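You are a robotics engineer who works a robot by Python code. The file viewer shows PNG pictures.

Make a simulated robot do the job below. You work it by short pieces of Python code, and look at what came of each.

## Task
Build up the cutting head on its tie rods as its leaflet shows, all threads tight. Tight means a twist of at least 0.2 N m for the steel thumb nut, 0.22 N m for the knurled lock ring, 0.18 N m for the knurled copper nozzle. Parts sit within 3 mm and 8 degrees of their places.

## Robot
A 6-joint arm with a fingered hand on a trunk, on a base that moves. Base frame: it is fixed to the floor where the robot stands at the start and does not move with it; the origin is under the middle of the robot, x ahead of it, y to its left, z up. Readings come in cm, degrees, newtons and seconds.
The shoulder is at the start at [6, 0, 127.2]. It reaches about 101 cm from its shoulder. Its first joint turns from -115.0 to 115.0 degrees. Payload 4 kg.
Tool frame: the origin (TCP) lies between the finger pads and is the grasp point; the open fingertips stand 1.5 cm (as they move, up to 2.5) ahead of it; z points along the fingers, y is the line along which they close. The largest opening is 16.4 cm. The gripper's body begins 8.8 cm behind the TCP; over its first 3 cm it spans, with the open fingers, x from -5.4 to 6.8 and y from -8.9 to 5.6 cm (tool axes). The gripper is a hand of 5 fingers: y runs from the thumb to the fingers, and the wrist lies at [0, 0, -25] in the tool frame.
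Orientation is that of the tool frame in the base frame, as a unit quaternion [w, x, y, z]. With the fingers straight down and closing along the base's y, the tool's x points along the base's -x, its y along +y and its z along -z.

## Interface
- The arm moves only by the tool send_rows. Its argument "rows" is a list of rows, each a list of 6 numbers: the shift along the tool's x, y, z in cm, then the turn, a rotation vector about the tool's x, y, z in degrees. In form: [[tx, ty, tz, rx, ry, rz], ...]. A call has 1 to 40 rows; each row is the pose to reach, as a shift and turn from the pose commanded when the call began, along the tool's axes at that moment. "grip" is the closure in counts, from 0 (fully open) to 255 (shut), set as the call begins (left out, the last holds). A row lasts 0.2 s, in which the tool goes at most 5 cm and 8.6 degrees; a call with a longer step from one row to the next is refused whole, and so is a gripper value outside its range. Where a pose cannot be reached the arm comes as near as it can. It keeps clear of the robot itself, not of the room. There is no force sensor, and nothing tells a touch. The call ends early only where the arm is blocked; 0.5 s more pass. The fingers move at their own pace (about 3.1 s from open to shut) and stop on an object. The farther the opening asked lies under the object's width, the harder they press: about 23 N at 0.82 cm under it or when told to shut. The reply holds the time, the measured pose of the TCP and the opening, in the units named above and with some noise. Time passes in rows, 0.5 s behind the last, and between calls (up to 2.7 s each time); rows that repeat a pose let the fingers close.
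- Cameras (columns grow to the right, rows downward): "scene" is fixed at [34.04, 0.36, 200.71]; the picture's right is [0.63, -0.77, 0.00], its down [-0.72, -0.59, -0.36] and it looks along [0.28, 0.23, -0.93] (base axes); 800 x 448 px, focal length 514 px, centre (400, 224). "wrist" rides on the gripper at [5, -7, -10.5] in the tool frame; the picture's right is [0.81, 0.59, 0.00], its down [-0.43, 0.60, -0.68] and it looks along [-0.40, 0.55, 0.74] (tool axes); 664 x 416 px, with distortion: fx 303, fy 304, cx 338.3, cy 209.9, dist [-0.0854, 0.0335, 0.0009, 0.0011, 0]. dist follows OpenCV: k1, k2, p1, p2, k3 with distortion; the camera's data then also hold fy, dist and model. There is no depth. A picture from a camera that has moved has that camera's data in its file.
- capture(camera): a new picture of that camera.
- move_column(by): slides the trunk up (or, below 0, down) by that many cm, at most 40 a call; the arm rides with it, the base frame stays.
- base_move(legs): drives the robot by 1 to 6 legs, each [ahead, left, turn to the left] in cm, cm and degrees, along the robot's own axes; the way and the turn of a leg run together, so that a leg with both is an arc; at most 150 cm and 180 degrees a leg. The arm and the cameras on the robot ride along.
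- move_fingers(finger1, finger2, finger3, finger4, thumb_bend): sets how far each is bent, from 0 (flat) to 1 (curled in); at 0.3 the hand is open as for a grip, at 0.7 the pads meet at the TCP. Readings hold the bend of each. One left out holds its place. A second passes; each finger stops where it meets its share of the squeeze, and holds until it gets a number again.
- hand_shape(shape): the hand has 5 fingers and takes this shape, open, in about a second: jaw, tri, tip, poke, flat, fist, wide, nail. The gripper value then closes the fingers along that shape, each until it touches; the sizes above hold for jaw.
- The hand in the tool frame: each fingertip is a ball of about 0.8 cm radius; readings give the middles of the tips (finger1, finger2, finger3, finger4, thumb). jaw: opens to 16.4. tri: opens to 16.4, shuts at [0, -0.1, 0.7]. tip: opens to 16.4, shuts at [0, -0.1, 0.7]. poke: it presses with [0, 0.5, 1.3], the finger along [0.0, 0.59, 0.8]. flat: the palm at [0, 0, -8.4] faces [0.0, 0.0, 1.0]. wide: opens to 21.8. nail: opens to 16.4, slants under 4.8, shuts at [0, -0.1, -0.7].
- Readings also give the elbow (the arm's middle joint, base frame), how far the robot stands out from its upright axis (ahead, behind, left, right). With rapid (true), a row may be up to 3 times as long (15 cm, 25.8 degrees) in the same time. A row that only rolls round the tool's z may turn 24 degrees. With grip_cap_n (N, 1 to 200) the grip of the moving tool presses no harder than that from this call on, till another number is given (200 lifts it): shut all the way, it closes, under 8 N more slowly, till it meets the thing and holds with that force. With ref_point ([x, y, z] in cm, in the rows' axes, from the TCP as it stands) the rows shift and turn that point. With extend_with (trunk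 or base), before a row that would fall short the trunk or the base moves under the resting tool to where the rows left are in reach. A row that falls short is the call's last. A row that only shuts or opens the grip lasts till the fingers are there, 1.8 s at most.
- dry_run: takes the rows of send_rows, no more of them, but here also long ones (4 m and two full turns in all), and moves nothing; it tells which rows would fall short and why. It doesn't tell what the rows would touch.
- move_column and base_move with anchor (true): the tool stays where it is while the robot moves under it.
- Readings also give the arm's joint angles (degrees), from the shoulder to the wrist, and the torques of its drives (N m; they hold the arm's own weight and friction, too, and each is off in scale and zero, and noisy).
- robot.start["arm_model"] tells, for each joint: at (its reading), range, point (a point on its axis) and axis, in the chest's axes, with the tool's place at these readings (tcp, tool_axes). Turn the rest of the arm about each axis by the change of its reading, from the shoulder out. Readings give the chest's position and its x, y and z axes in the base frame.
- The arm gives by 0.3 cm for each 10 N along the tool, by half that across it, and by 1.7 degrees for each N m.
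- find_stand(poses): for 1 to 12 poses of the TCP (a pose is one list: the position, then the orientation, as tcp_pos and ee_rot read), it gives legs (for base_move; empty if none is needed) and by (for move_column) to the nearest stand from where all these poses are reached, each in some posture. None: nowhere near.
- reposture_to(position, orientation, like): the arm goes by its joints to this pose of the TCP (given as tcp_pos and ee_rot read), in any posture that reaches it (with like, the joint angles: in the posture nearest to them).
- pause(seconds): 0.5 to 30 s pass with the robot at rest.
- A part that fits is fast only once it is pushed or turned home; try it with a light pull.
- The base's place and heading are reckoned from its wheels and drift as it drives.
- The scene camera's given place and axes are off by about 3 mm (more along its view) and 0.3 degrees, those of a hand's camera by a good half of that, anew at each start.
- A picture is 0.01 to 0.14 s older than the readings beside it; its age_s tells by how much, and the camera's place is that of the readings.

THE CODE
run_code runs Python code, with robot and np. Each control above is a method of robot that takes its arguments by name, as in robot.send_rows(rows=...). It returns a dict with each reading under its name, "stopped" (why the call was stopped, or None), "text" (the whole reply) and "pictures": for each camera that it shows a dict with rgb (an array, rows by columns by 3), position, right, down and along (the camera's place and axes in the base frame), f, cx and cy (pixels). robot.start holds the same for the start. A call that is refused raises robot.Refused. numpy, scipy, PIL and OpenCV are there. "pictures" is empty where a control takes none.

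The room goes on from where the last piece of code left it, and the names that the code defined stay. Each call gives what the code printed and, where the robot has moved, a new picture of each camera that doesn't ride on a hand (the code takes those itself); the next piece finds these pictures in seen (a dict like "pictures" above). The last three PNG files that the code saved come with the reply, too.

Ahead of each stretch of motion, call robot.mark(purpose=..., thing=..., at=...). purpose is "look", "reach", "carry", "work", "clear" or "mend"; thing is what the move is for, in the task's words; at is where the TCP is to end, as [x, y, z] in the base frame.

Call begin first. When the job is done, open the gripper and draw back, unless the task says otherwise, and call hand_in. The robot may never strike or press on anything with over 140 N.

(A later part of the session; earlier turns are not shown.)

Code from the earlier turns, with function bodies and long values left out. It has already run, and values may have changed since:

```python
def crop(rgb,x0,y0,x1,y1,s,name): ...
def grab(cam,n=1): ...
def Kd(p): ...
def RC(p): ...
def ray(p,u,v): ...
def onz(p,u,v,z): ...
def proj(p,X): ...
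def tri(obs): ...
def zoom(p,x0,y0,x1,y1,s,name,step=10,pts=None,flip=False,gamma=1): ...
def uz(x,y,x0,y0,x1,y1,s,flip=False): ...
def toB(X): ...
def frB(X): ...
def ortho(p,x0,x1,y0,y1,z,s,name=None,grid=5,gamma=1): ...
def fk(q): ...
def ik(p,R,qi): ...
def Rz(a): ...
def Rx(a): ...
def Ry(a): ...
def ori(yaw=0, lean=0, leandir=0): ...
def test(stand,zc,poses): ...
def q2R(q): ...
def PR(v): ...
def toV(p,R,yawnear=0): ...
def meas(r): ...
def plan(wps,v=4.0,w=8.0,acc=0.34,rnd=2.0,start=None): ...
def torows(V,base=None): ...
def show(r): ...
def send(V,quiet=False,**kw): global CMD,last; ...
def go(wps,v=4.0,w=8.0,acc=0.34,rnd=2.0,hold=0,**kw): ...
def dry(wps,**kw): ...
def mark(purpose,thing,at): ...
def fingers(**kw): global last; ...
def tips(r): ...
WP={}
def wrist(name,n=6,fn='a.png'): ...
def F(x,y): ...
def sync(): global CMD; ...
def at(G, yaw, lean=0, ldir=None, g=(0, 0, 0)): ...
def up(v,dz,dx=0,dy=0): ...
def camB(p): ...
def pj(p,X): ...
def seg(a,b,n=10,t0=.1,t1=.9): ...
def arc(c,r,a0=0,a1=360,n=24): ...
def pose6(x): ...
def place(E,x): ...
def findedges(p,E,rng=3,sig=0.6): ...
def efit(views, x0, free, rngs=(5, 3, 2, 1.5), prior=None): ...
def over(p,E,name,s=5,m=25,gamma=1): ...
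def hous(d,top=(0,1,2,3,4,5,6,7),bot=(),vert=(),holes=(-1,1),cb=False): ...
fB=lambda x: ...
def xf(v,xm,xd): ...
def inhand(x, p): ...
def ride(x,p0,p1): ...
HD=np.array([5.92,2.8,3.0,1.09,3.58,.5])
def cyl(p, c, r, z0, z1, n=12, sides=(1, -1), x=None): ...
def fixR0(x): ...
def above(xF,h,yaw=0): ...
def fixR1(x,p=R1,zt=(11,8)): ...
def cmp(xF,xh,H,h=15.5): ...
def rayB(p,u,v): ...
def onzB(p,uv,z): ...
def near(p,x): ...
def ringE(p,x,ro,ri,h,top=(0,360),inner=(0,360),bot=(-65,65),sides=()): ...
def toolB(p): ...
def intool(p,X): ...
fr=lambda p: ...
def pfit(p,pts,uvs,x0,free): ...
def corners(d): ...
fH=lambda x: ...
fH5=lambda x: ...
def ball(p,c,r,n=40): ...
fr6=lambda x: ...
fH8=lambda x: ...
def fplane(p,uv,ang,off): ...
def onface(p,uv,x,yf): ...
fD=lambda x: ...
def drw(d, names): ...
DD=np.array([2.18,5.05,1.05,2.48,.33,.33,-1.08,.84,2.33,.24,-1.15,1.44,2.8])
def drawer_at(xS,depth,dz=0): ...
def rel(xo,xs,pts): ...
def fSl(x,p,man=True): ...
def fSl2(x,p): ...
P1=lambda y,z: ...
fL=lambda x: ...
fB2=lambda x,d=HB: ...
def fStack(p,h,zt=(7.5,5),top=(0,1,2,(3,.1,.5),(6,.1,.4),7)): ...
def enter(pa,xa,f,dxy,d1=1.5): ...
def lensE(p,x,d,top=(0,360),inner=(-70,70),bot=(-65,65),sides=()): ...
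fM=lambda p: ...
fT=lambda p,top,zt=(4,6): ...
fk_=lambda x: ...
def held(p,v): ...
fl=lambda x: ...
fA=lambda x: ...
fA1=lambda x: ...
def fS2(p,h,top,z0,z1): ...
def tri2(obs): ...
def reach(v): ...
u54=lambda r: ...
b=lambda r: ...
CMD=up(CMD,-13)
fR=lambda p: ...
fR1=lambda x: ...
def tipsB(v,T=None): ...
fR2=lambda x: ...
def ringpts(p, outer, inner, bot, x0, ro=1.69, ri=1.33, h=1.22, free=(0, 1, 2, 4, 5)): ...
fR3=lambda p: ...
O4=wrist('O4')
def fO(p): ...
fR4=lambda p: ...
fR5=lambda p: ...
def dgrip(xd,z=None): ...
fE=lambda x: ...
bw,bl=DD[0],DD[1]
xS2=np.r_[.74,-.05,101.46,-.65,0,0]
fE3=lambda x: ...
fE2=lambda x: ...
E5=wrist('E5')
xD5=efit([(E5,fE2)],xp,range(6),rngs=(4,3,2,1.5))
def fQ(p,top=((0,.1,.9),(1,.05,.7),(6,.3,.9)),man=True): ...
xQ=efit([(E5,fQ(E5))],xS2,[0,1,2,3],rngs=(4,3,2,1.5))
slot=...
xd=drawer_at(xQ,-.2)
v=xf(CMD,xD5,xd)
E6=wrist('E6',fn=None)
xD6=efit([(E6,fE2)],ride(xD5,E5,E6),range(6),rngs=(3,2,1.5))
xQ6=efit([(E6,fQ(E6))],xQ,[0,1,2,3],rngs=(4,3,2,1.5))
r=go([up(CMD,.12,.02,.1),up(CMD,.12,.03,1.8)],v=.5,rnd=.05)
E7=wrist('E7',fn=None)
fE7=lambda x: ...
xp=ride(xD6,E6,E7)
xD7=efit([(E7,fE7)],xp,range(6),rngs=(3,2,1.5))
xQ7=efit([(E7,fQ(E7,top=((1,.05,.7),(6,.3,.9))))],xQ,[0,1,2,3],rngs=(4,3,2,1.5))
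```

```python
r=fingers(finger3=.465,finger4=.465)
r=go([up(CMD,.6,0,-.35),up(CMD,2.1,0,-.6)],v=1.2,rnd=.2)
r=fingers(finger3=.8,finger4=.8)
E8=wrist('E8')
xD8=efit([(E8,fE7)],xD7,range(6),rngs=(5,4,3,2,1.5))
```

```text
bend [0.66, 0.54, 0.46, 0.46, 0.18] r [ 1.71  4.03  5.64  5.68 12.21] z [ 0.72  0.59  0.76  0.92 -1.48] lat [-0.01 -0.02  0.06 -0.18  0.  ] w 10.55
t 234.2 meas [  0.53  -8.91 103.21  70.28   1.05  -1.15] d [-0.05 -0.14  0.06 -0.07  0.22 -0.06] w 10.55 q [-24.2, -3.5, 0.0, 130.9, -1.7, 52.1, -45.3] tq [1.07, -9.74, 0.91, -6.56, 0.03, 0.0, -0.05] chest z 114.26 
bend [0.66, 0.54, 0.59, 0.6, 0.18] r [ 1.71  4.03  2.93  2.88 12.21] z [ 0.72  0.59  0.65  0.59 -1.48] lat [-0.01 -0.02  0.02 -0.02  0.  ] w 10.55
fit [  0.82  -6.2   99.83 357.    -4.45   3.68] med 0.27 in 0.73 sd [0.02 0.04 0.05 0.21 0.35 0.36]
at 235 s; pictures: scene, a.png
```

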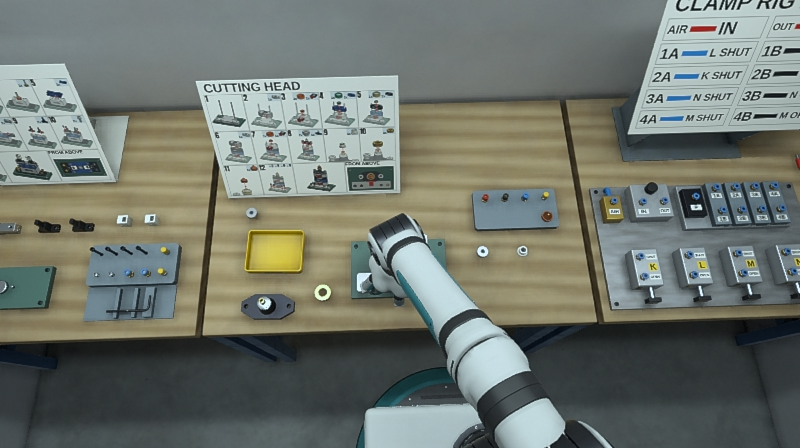

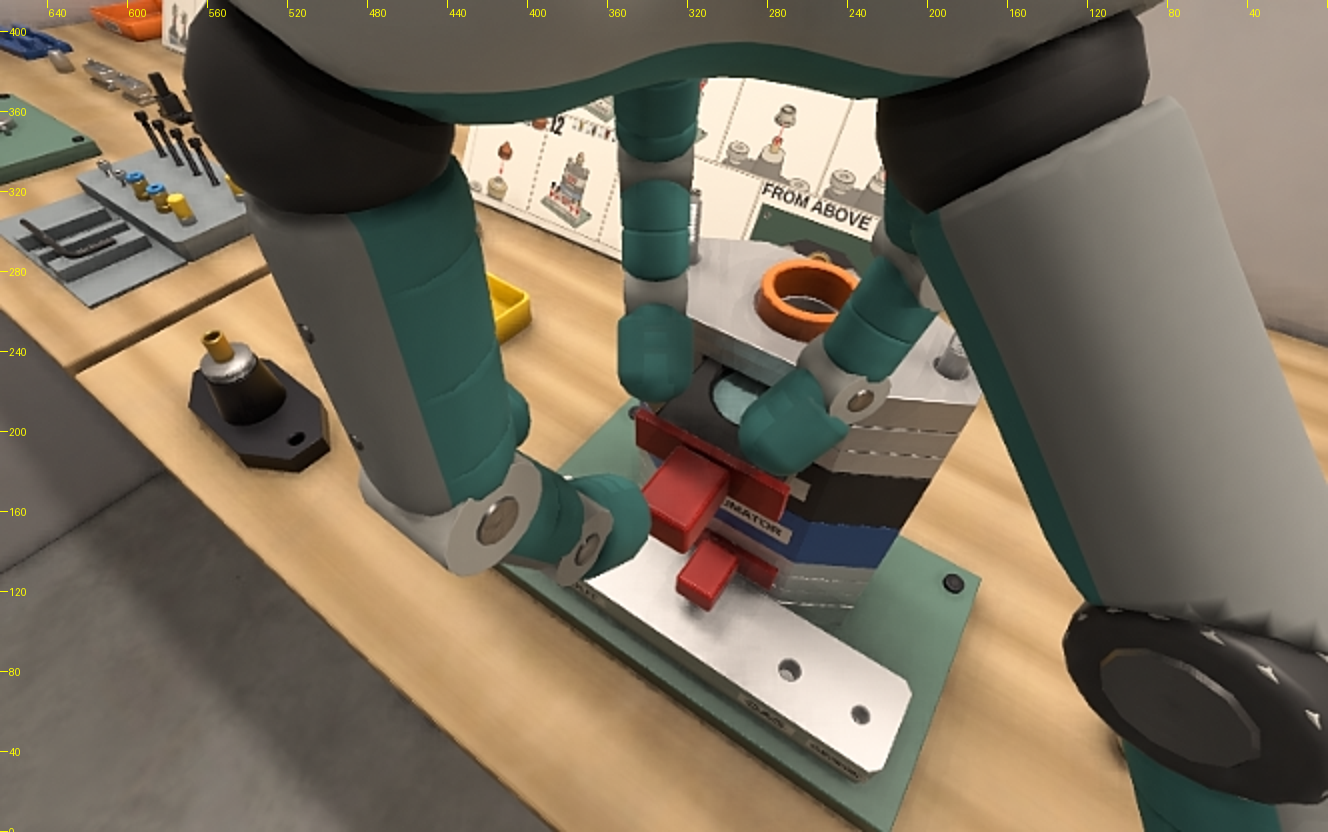

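```python
g1=np.array([1.62,-.52,.72])
vp=at([.68,-10.45,100.0],71.3,8,ldir=0,g=g1);print(vp)
r=go([up(vp,1.9)],v=.8,w=4);tips(r)
E9=wrist('E9',fn=None)
fE9=lambda x:place(drw(DD,[('pO',.05,.6),'pBR','pBL','pVL','hL','hR',('hE',.3,.9),'hRb']),x)
x0=xD7.copy();x0[2]-=.3;x0[4]=5
xD9=efit([(E9,fE9)],x0,[0,1,2,4],rngs=(5,4,3,2,1.5))
over(E9,fE9(xD9),'b.png',s=6,m=60,gamma=.8)
print(rel(xD9,xQ7,[[0,bl,0],[0,0,0],[0,-2.66,.24],[0,-2.66,-1.15]]))
```

```text
[  0.7068437   -8.86556118 100.94975421  71.3          8.           0.        ]
t 236.8 meas [  0.72  -8.97 102.77  71.15   7.98   0.27] d [ 0.01 -0.1  -0.08 -0.15 -0.02  0.27] w 10.55 q [-25.4, -7.9, 0.0, 136.2, -4.5, 44.4, -43.0] tq [1.36, -8.02, 0.77, -6.54, 0.0, -0.1, -0.07] chest z 114.26 
bend [0.66, 0.54, 0.74, 0.75, 0.18] r [ 1.71  4.03  0.35  0.26 12.21] z [ 0.72  0.59 -0.08 -0.25 -1.48] lat [-0.01 -0.02  0.52 -0.46  0.  ] w 10.55
fit [  0.65  -6.79 100.07 359.34   8.43  -0.03] med 0.19 in 0.85 sd [0.03 0.05 0.07 0.36]
[[ 0.04 -1.61 -0.65]
 [ 0.04 -6.6  -1.39]
 [ 0.04 -9.27 -1.54]
 [ 0.04 -9.07 -2.92]]
at 237 s; pictures: scene, b.png
```

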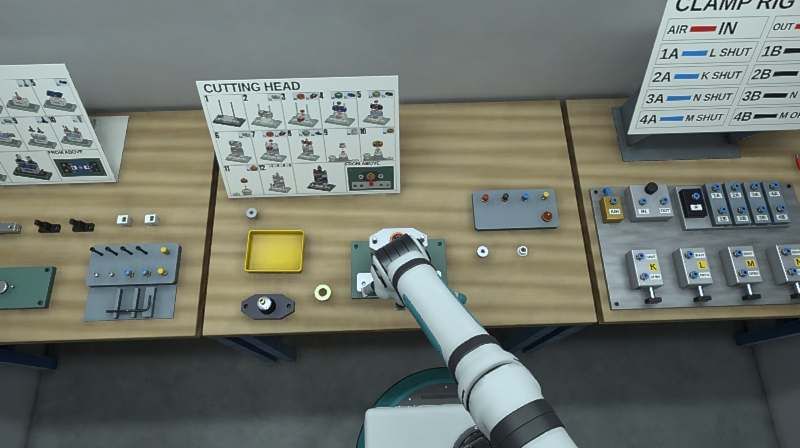

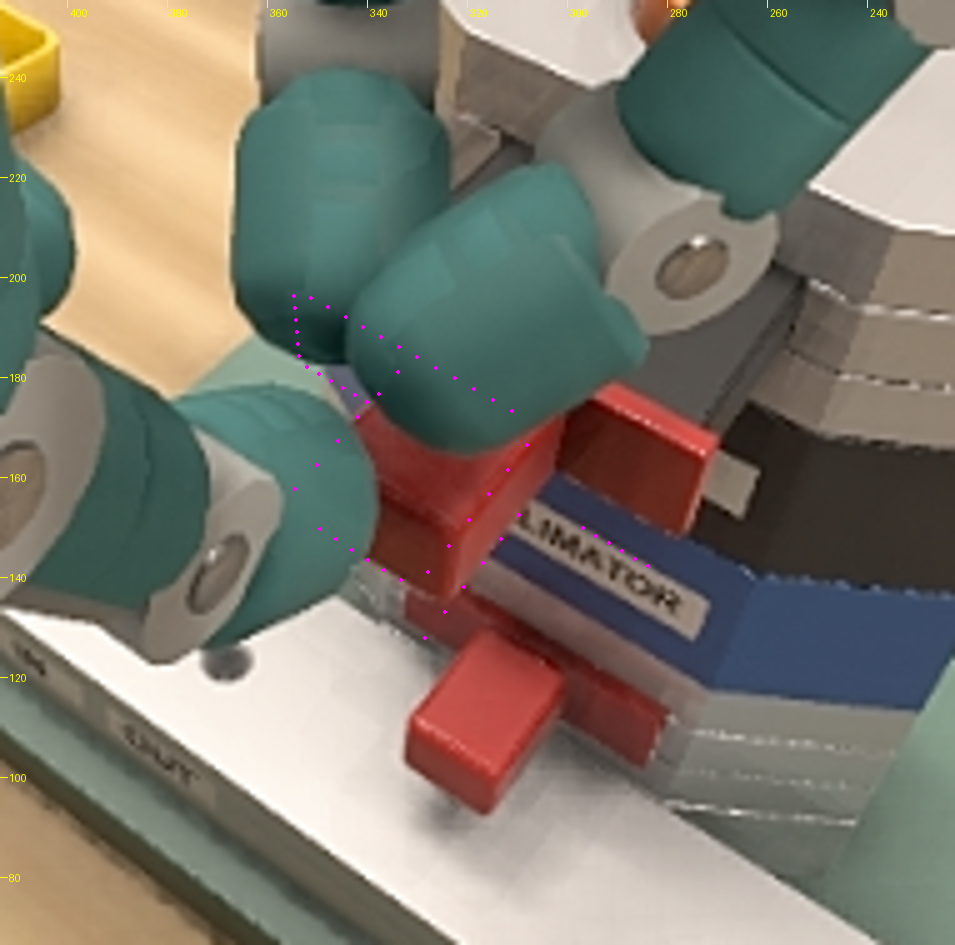

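```python
tips(WP['D11']['r'])
xD9=pfit(E9,[[DD[3],-.33,DD[5]],[DD[3],-.33,DD[6]],[DD[7],-2.66,DD[9]],[DD[7],-2.66,DD[10]],[DD[7],-.33,DD[9]]],[(270.5,166.5),(276,149),(323,149.5),(324,135),(302,175)],xD7,[1,2,4])
print(rel(xD9,xQ7,[[0,bl,0],[0,0,0],[0,-2.66,.24],[0,-2.66,-1.15]]))
r=fingers(finger3=.9,finger4=.9)
```

```text
bend [0.66, 0.08, 0.8, 0.8, 0.5] r [ 1.58 11.55 -0.2  -0.23  4.92] z [ 0.77 -0.97 -1.23 -1.36  0.72] lat [-0.04 -0.01  0.83 -0.82 -0.1 ] w 3.15
pfit [  0.6   -5.98  99.98 359.34   4.96  -0.03] 2.68
[[-0.02 -0.76 -1.05]
 [-0.02 -5.79 -1.49]
 [-0.02 -8.46 -1.48]
 [-0.02 -8.34 -2.86]]
bend [0.65, 0.54, 0.77, 0.78, 0.18] r [ 1.71  4.03 -0.24 -0.43 12.21] z [ 0.72  0.59 -0.59 -0.73 -1.48] lat [-0.01 -0.02  0.79 -0.9   0.  ] w 10.52
at 238 s; pictures: scene
```

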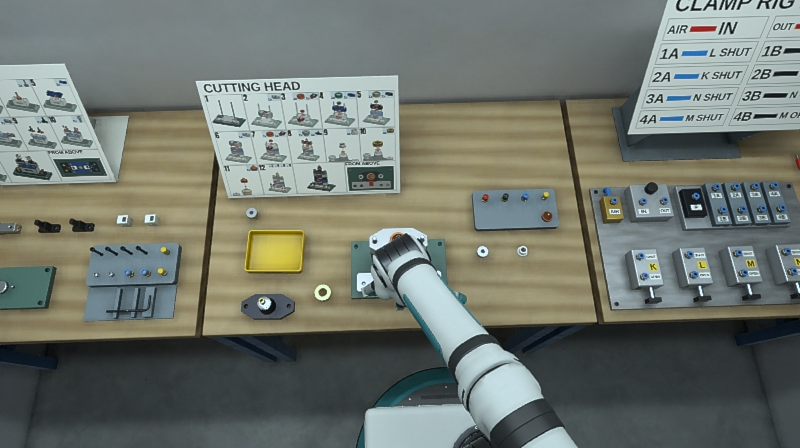

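```python
vp[2]=100.98
ve=vp.copy();ve[1]=-4.55
r=go([vp,ve],v=.9,rnd=.3);tips(r)
E10=wrist('E10')
```

```text
t 240.4 meas [  0.75  -4.66 100.96  71.26   8.18   0.17] d [ 0.05 -0.11 -0.02 -0.04  0.18  0.17] w 10.51 q [-22.6, 0.2, 0.0, 131.1, -4.5, 41.0, -45.6] tq [1.31, -11.21, 0.73, -6.48, -0.22, -0.62, -0.01] chest z 114.26 
bend [0.65, 0.54, 0.8, 0.81, 0.18] r [ 1.77  4.03 -0.54 -0.7  12.21] z [ 0.71  0.59 -1.12 -1.25 -1.48] lat [-0.13 -0.02  1.09 -1.08  0.  ] w 10.51
at 240 s; pictures: scene, a.png
```

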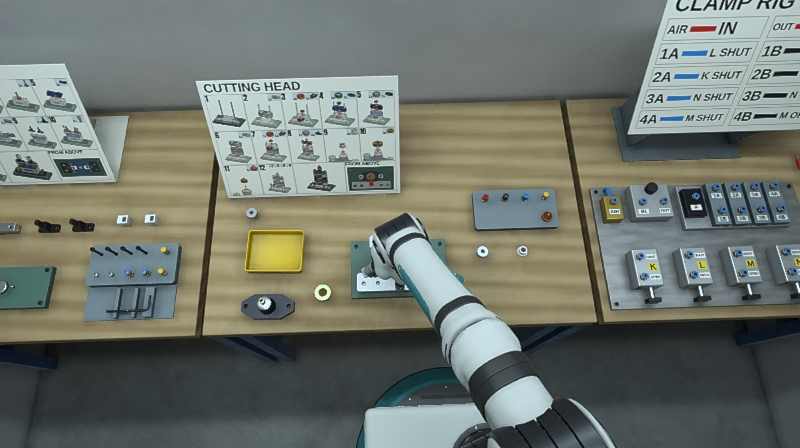

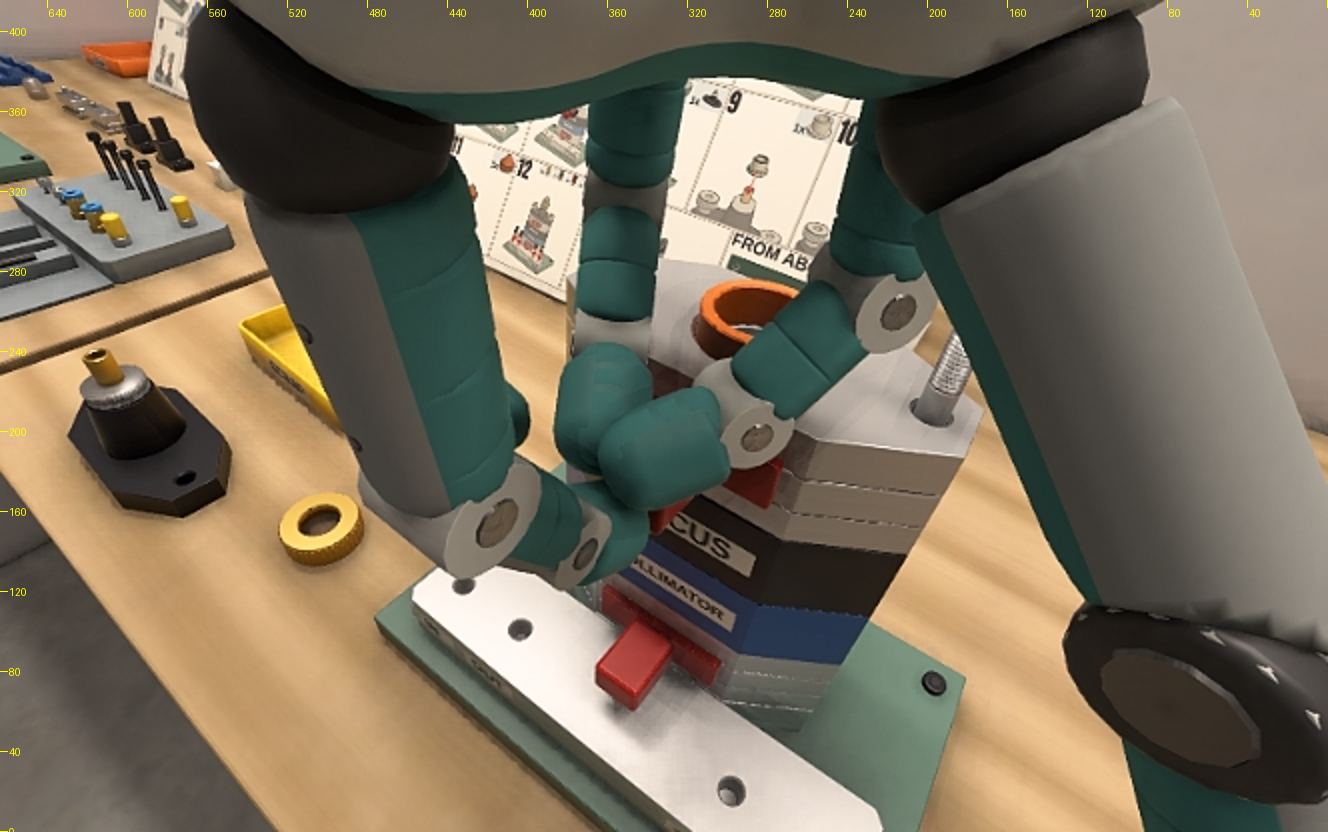

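```python
for n in ('D11','D12','D13'): print(n,WP[n]['r']['joint torques'],WP[n]['r']['fingertips'][0])
r=go([up(CMD,0,0,.5)],v=.3);tips(r)
E11=wrist('E11',fn=None)
zoom(E11,230,130,340,220,10,'b.png',flip=True,gamma=.7)
zoom(E10,230,130,340,220,10,'c.png',flip=True,gamma=.7)
```

```text
D11 [1.56, -18.28, 0.7, -2.8, 0.09, -0.13, -0.06] [1.51, -0.45, 0.77]
D12 [1.48, -19.45, 0.88, -3.85, 0.02, -0.65, -0.05] [1.66, -0.44, 0.68]
D13 [2.07, -20.19, 0.8, -5.12, -0.16, -1.31, -0.03] [1.75, -0.59, 0.68]
t 241.7 meas [  0.8   -4.32 100.94  71.26   8.08   0.22] d [ 0.1  -0.27 -0.04 -0.04  0.08  0.22] w 10.45 q [-22.4, 0.7, 0.0, 130.4, -4.3, 41.4, -46.0] tq [2.2, -11.15, 0.68, -7.77, -0.54, -1.54, -0.05] chest z 114.24 
bend [0.64, 0.54, 0.82, 0.83, 0.18] r [ 1.89  4.03 -0.8  -1.01 12.21] z [ 0.76  0.59 -1.54 -1.59 -1.48] lat [ 0.03 -0.02  0.94 -1.29  0.  ] w 10.45
at 242 s; pictures: scene, b.png, c.png
```

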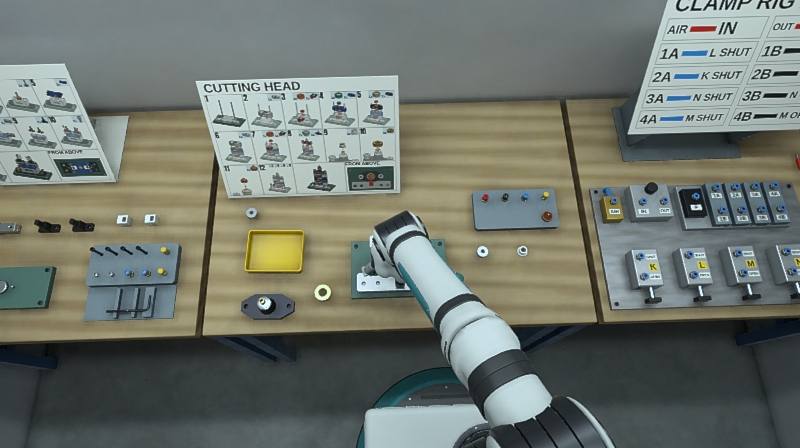

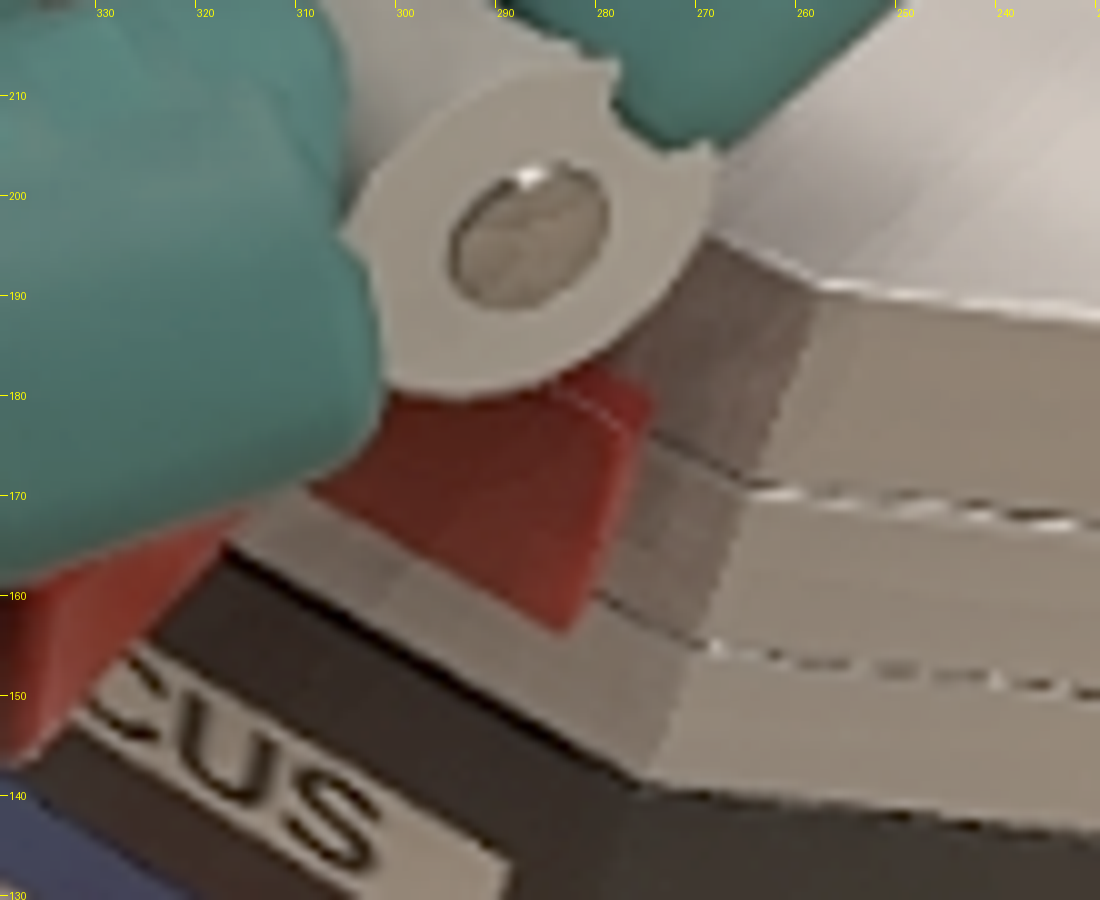

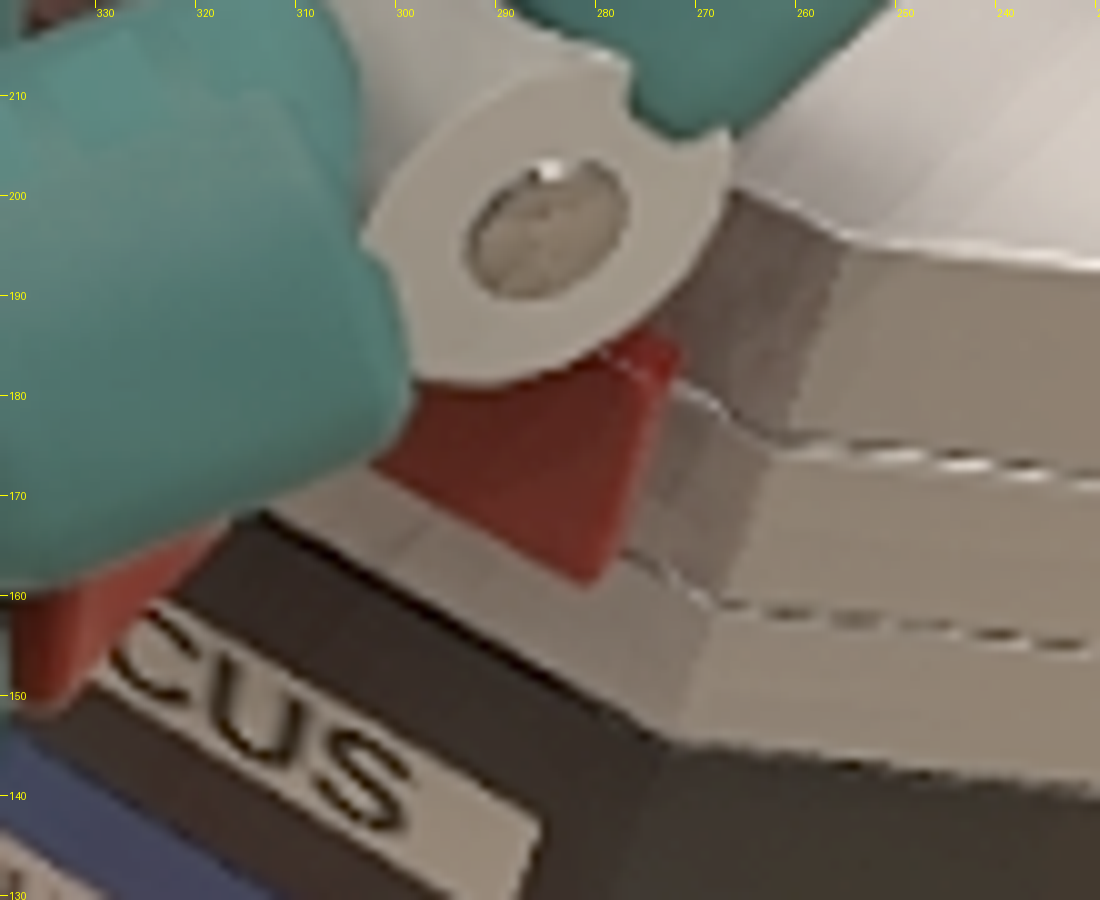

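```python
zoom(O4,540,115,664,225,8,'a.png',flip=True,gamma=.6)
zoom(E10,535,145,645,255,8,'b.png',flip=True,gamma=.6)
S=grab('scene',4)
ortho(S,-40,-12,-16,18,86,28,'c.png',grid=2)
```

```text
at 242 s; pictures: a.png, b.png, c.png
```

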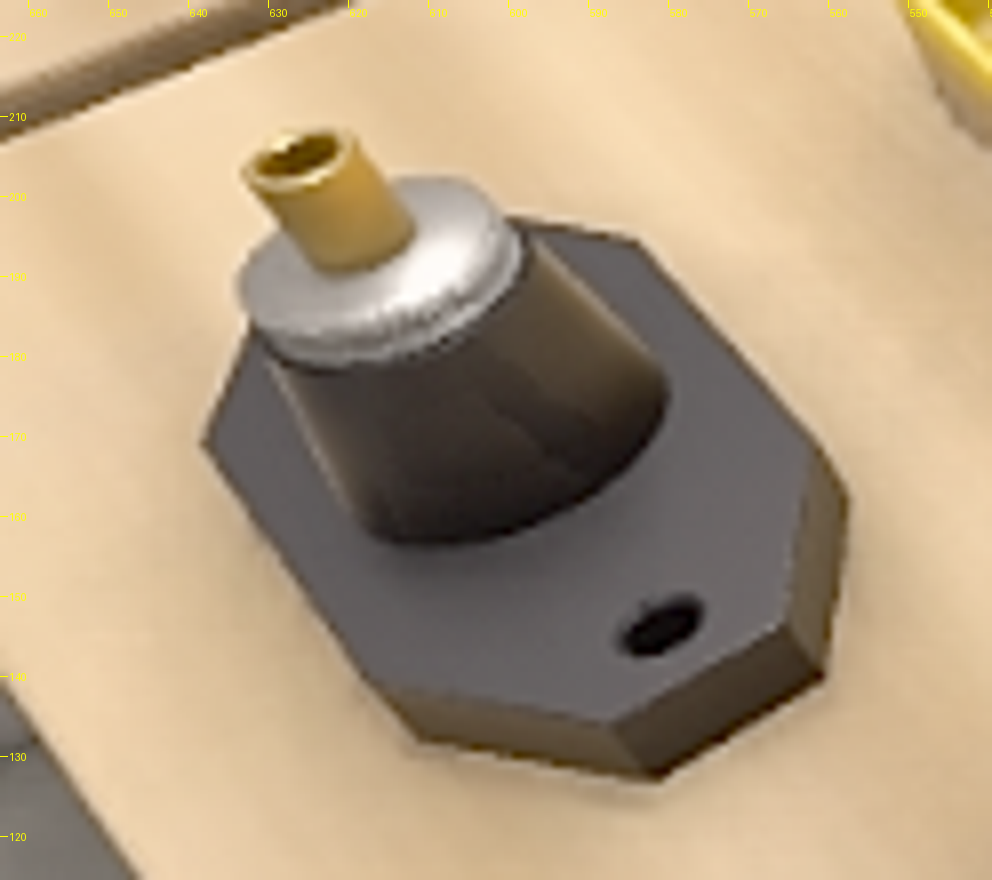

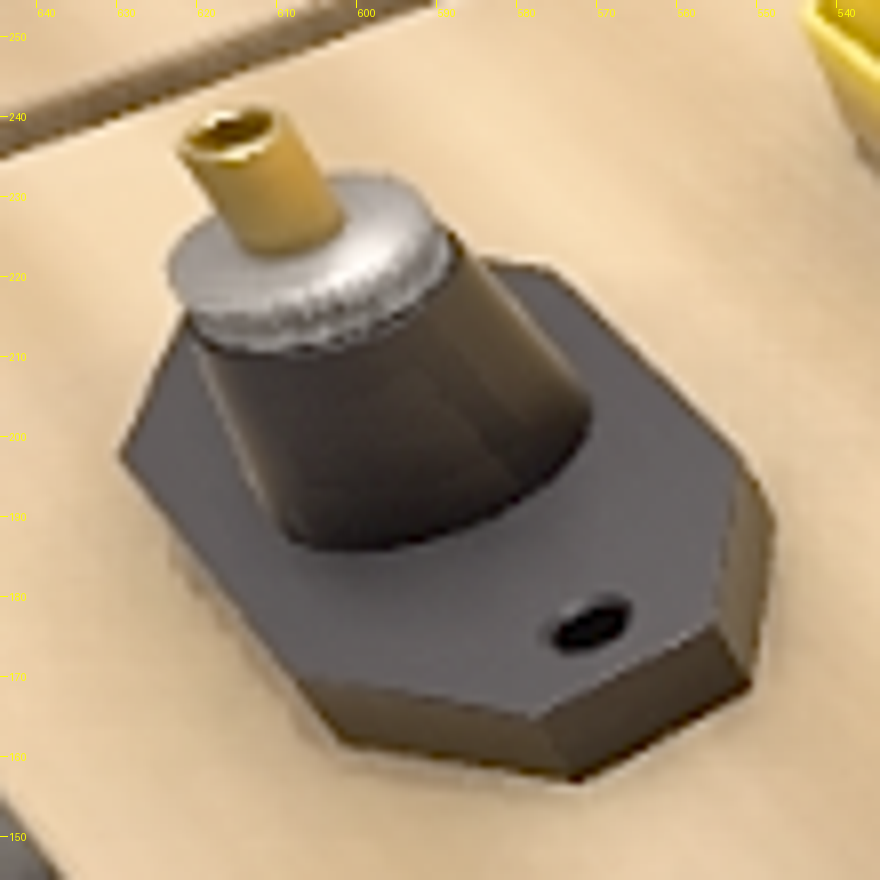

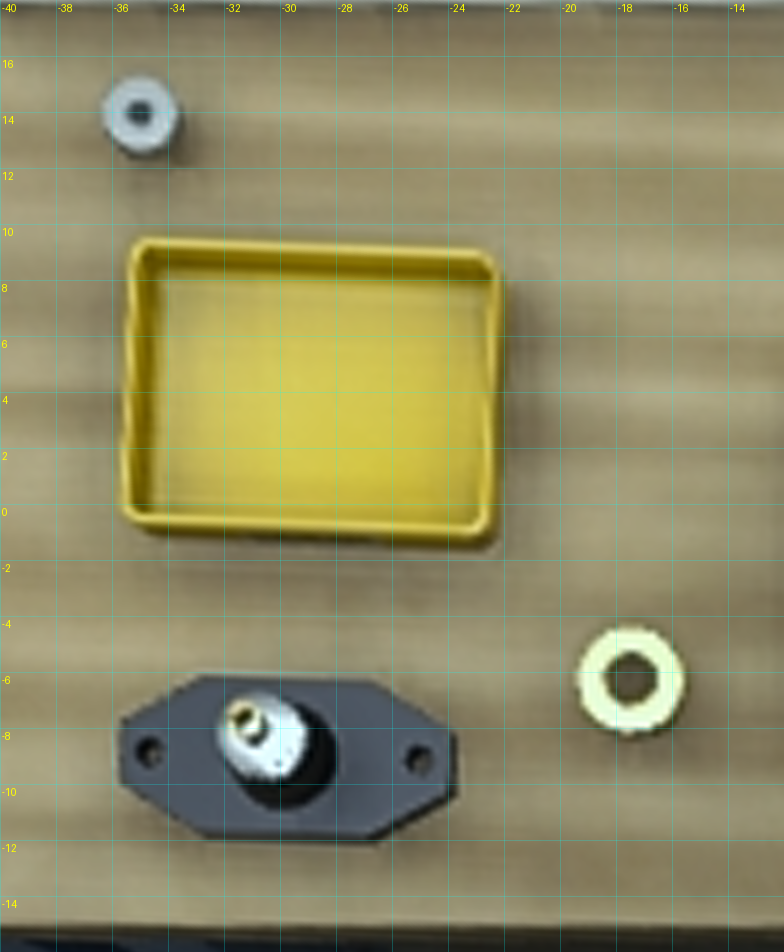

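```python
Za=lambda x,y:(664-x/8-.5,225-y/8-.5)
Zb=lambda x,y:(645-x/8-.5,255-y/8-.5)
c=corners(HD)
xN=pfit(O4,c[1:7],[Za(*q) for q in[(203,440),(375,685),(608,723),(785,620),(815,440),(637,240)]],[-29.3,-9,86,-1,0,0],[0,1,2,3])
def cone_sil(p,x,r0,z0,r1,z1,n=8,sides=(1,-1),t=(.15,.85)):
    C=camB(p)[0];tt,R=pose6(x);C=(C-tt)@R
    k=(r1-r0)/(z1-z0);rc=r0+k*(C[2]-z0);D=np.hypot(C[0],C[1]);a=np.arctan2(C[1],C[0]);bb=np.arccos(np.clip(rc/D,-1,1));E=[]
    for s in sides:
        e=np.array([np.cos(a+s*bb),np.sin(a+s*bb)]);E.append(seg([*(r0*e),z0],[*(r1*e),z1],n,*t))
    return place(np.concatenate(E),x)
def fN(p):
    def f(x):
        H,rb,rt,hc,rc,h2,r3,h3=x[6:14];a=near(p,x)
        E=[place(np.r_[hous(np.r_[HD[:4],H,.5],top=(1,2,3,4,5),bot=(2,3,4),holes=()),arc([0,0,0],rb,a-70,a+70,16),arc([0,0,hc],rc,a-60,a+60,10),arc([0,0,h2],rc,a+100,a+130,4),arc([0,0,h2],rc,a-130,a-100,4),arc([0,0,h3],r3,0,360,12),arc([0,0,h2],r3,a-60,a+60,6)],x),
           cone_sil(p,x,rb,0,rt,hc),cyl(p,(0,0),r3,h2+.3,h3-.3,6,x=x)]
        return np.concatenate(E)
    return f
for p,Z,q in((O4,Za,[(372,255),(300,160)]),(E10,Zb,[(305,245),(232,130)])):
    for uv in q:
        o,d=rayB(p,*Z(*uv));t=((xN[:2]-o[:2])@d[:2])/(d[:2]@d[:2]);print((o+d*t-xN[:3]).round(2))
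xN=efit([(O4,fN(O4)),(E10,fN(E10))],np.r_[xN,1.2,2.0,1.6,3.2,1.5,3.7,.58,5.2],[0,1,2,3,6,7,8,9,10,11,12,13],rngs=(4,3,2,1.5))
over(O4,fN(O4)(xN),'a.png',s=8,m=10,gamma=.6);over(E10,fN(E10)(xN),'b.png',s=8,m=10,gamma=.6)
```

```text
pfit [-29.44  -8.91  85.96  -2.18   0.     0.  ] 0.66
[-0.   -0.04  3.76]
[-0.   -0.04  5.46]
[0.   0.02 3.8 ]
[0.   0.01 5.62]
fit [-29.05  -8.96  86.33  -1.95   0.     0.     1.32   1.89   1.32   3.03   1.35   3.81   0.57   5.3 ] med 0.16 in 0.96 sd [0.03 0.   0.03 0.09 0.01 0.01 0.02 0.02 0.01 0.02 0.   0.02]
at 242 s; pictures: a.png, b.png
```

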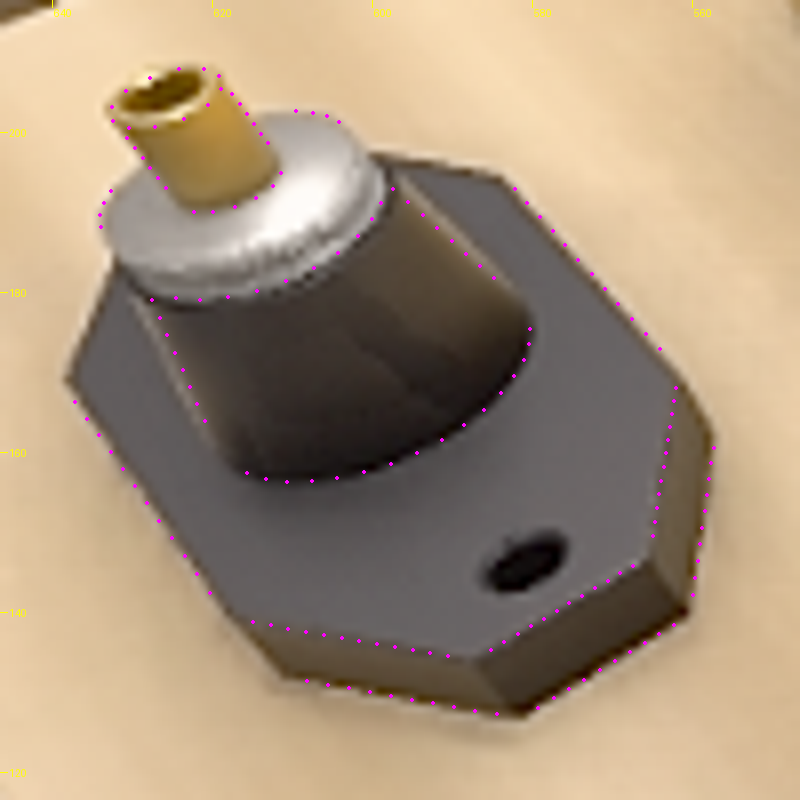

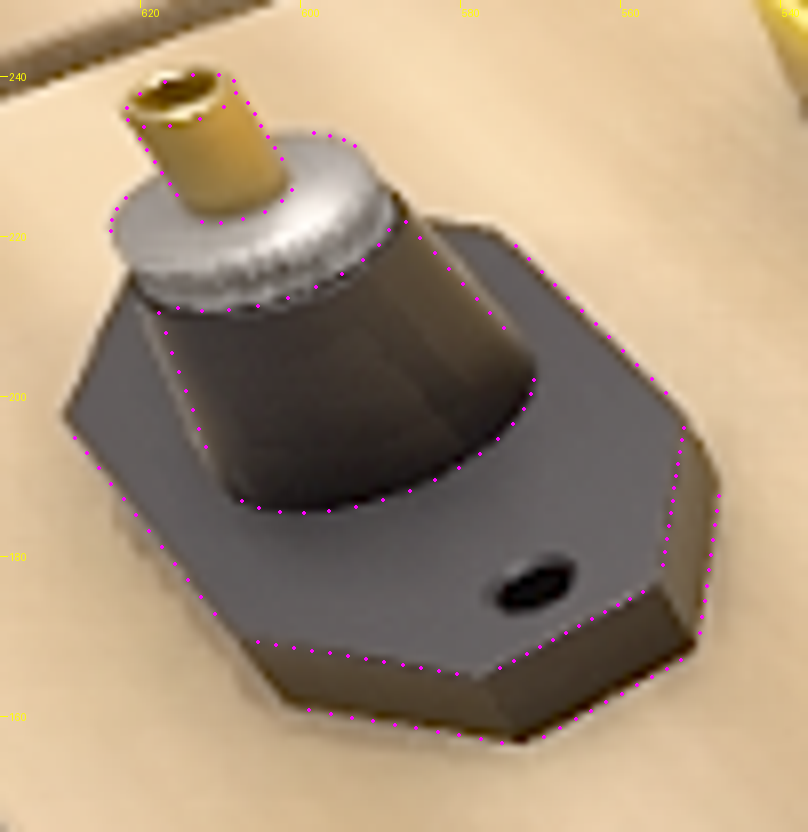

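```python
v=np.r_[-1.5,-10.5,103.5,62,5,0]
mark('clear','second window drawer',v)
r=go([up(CMD,.2,0,-1.8),v],v=2.5,rnd=.8)
E12=wrist('E12',fn='b.png')
vC=at([-29.25,-8.95,86.15+1.6],-2,g=(-.08,.16,.7));print(vC)
mark('reach','nozzle holder',vC)
wp=[np.r_[-14,-11,103,35,2,0],np.r_[-26,-9.3,99,4,0,0],up(vC,6.0)]
r=go(wp,v=3.6,w=8.4,rnd=1.5,grip=150,grip_cap_n=200);tips(r)
P0=wrist('P0')
```

```text
t 243.1 meas [ -1.48 -10.67 103.47  61.94   5.28  -0.03] d [ 0.02 -0.17 -0.03 -0.06  0.28 -0.03] w 10.51 q [-29.3, -7.8, 0.0, 134.9, -3.6, 48.3, -30.5] tq [1.56, -8.03, 0.83, -6.61, 0.09, -0.08, -0.05] chest z 114.24 
[-29.33553519  -9.10711057  88.45        -2.           0.          -0.        ]
t 245.8 meas [-29.59  -9.02  94.59  -1.81   0.47   0.08] d [-0.25  0.09  0.14  0.19  0.47  0.08] w 6.71 q [-53.4, 31.0, 0.0, 98.6, -0.3, 49.9, 55.3] tq [1.27, -21.41, 0.92, -6.12, 0.17, -0.18, -0.07] chest z 114.11 
bend [0.09, 0.53, 0.54, 0.0, 0.54] r [11.43  4.26  4.13 11.84  4.12] z [-0.68  0.68  0.61 -1.08  0.73] lat [-0.01 -0.03 -0.07  0.01  0.01] w 6.71
at 246 s; pictures: scene, b.png, a.png
```

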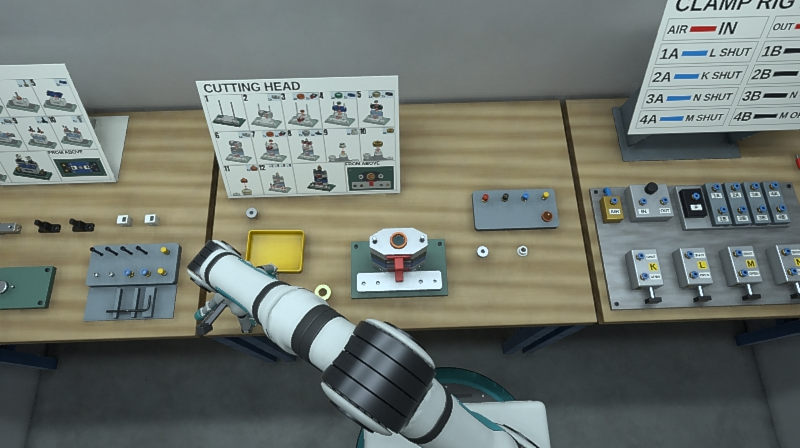

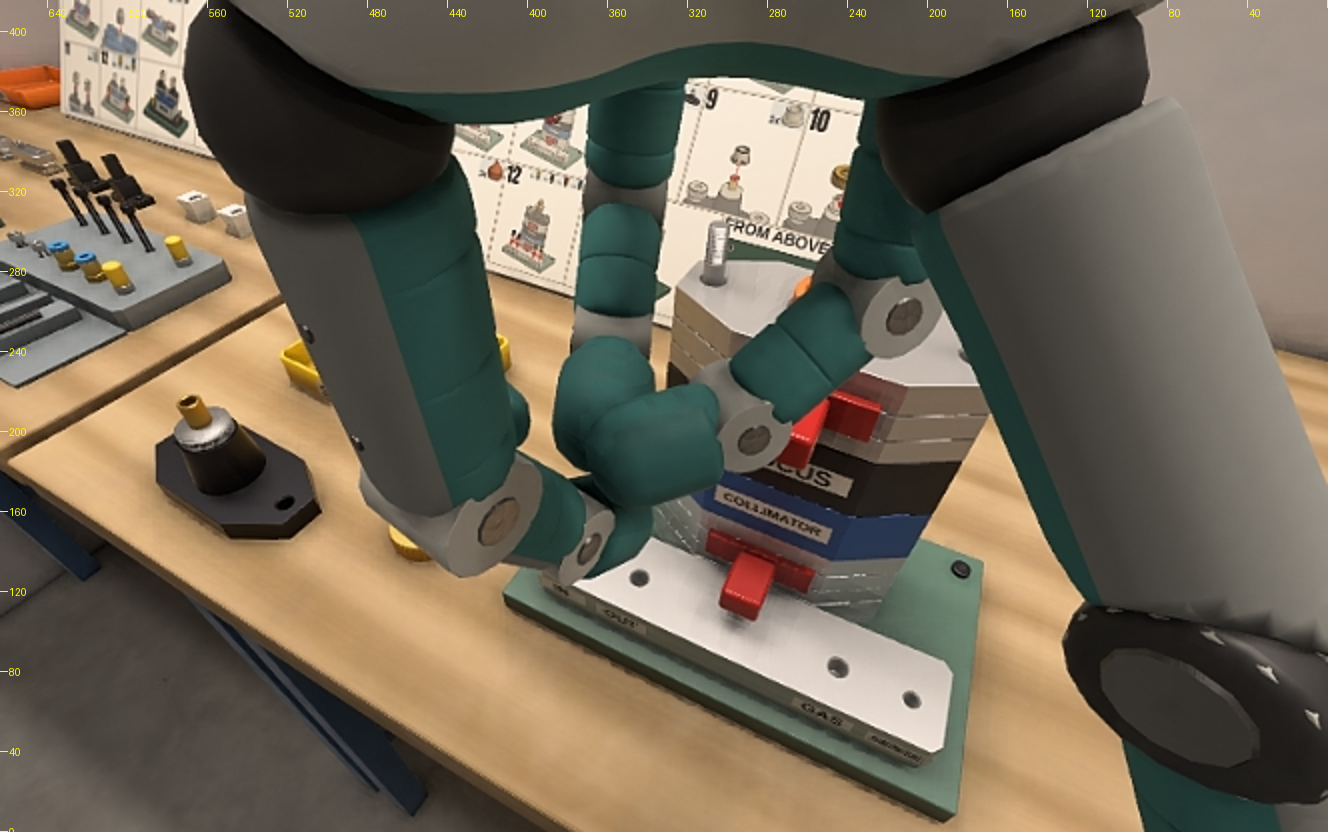

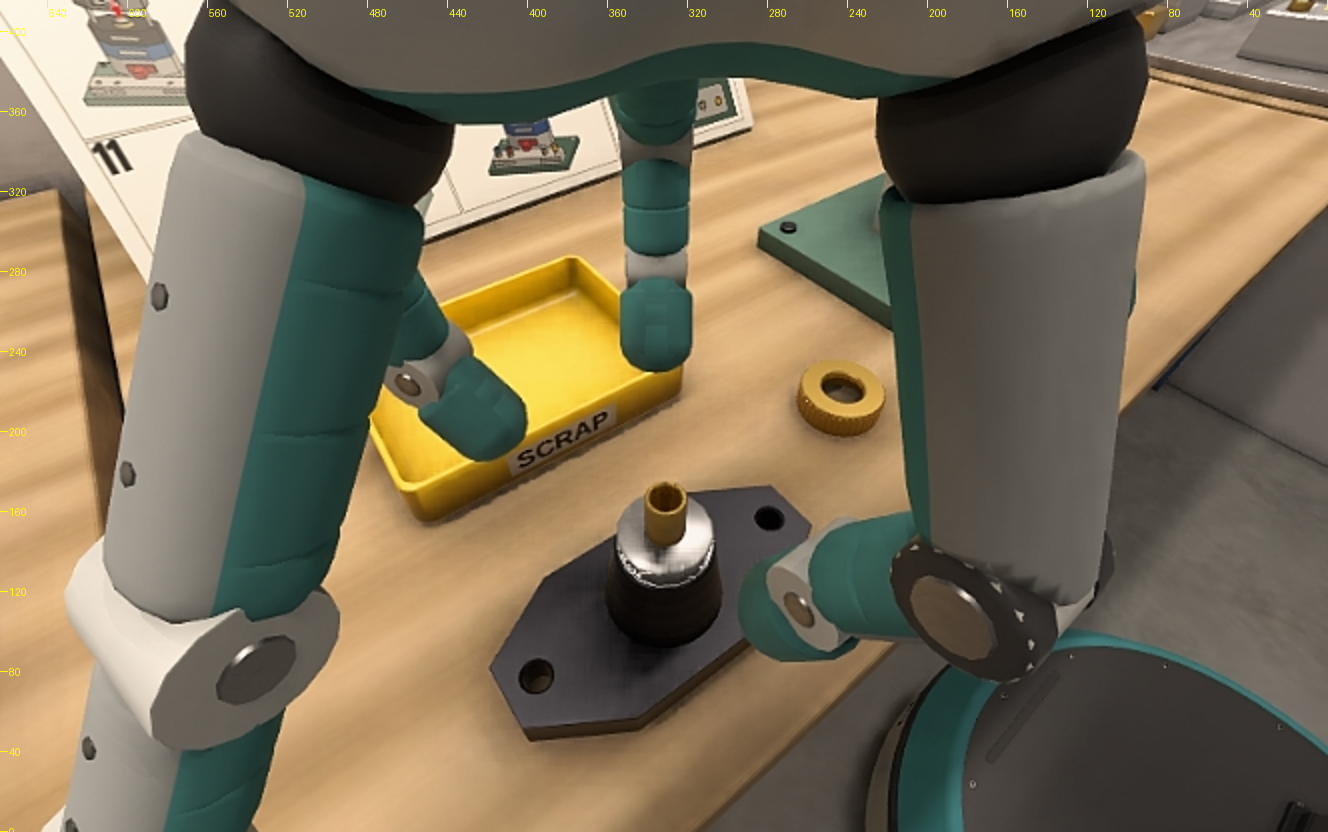

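```python
def fN0(p):
    def f(x):
        H,rb,rt,hc,rc,h2,r3,h3=x[6:14];a=near(p,x)
        E=[place(np.r_[hous(np.r_[HD[:4],H,.5],top=(0,(1,.05,.6),3,4,(5,.6,.9),6,7),bot=(0,(1,.05,.6)),holes=()),arc([0,0,0],rb,a-70,a+70,16),arc([0,0,h2],rc,a+60,a+140,8),arc([0,0,h2],rc,a-140,a-60,8),arc([0,0,h3],r3,0,360,12),arc([0,0,h2],r3,a-60,a+60,6)],x),
           cyl(p,(0,0),r3,h2+.3,h3-.3,6,x=x)]
        return np.concatenate(E)
    return f
x0=xN.copy();x0[:4]=pfit(P0,[c[0],c[1],c[4],c[6],c[7]],[F(523,727),F(636,718),F(771,486),F(544,577),F(490,668)],[-29.3,-9,86,-1,0,0],[0,1,2,3])[:4]
xN0=efit([(P0,fN0(P0))],x0,[0,1,2,3,6,7,10,11,12,13],rngs=(4,3,2,1.5))
over(P0,fN0(P0)(xN0),'a.png',s=7,m=10,gamma=.6)
```

```text
pfit [-28.9   -8.92  86.04  -2.44   0.     0.  ] 0.6
fit [-28.92  -8.95  86.16  -2.31   0.     0.     1.48   1.95   1.32   3.03   1.37   3.84   0.58   5.18] med 0.13 in 0.97 sd [0.01 0.01 0.01 0.08 0.02 0.01 0.01 0.02 0.   0.03]
at 246 s; pictures: a.png
```

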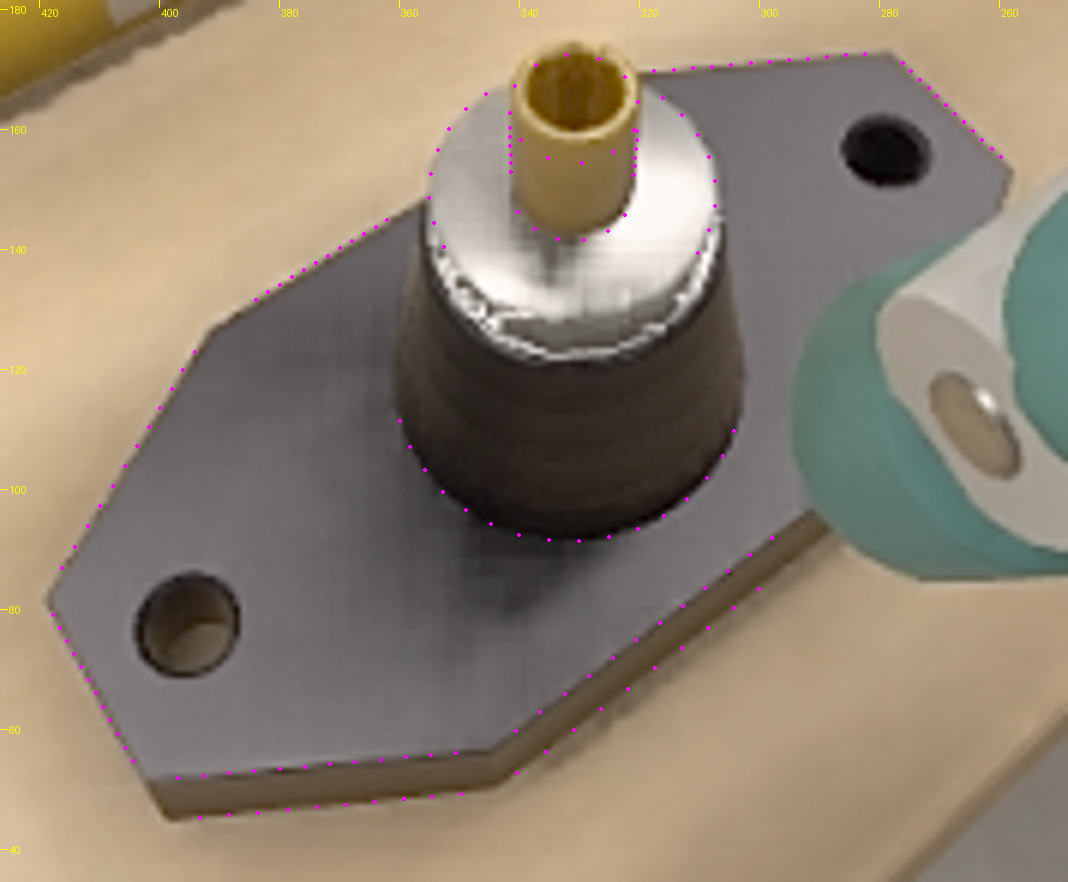

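```python
vC=at([-28.88,-8.97,86.16+1.7],-2.3,g=(-.08,.16,.7))
r=go([up(vC,3),vC],v=2.4,rnd=.5)
r=send([CMD]*4,grip=255,grip_cap_n=22);tips(r)
P1=wrist('P1')
```

```text
t 247.2 meas [-29.03  -9.12  88.56  -2.43   0.15  -0.06] d [-0.07  0.01  0.   -0.13  0.15 -0.06] w 6.71 q [-53.1, 36.5, 0.0, 99.8, -0.3, 43.4, 55.5] tq [1.26, -23.07, 0.79, -5.75, 0.07, -0.17, -0.03] chest z 114.11 
t 250.5 meas [-29.14  -9.17  88.61  -2.33   0.26  -0.02] d [-0.17 -0.05  0.05 -0.03  0.26 -0.02] w 2.99 q [-53.2, 36.4, 0.0, 99.9, -0.3, 43.5, 55.6] tq [1.9, -24.54, 0.66, -6.34, 0.11, -0.2, -0.08] chest z 114.1 
bend [0.26, 0.62, 0.63, 0.27, 0.63] r [9.43 2.29 2.35 9.4  2.07] z [0.48 0.62 0.71 0.62 0.62] lat [ 0.04  0.1   0.01 -0.05  0.02] w 2.99
at 250 s; pictures: scene, a.png
```

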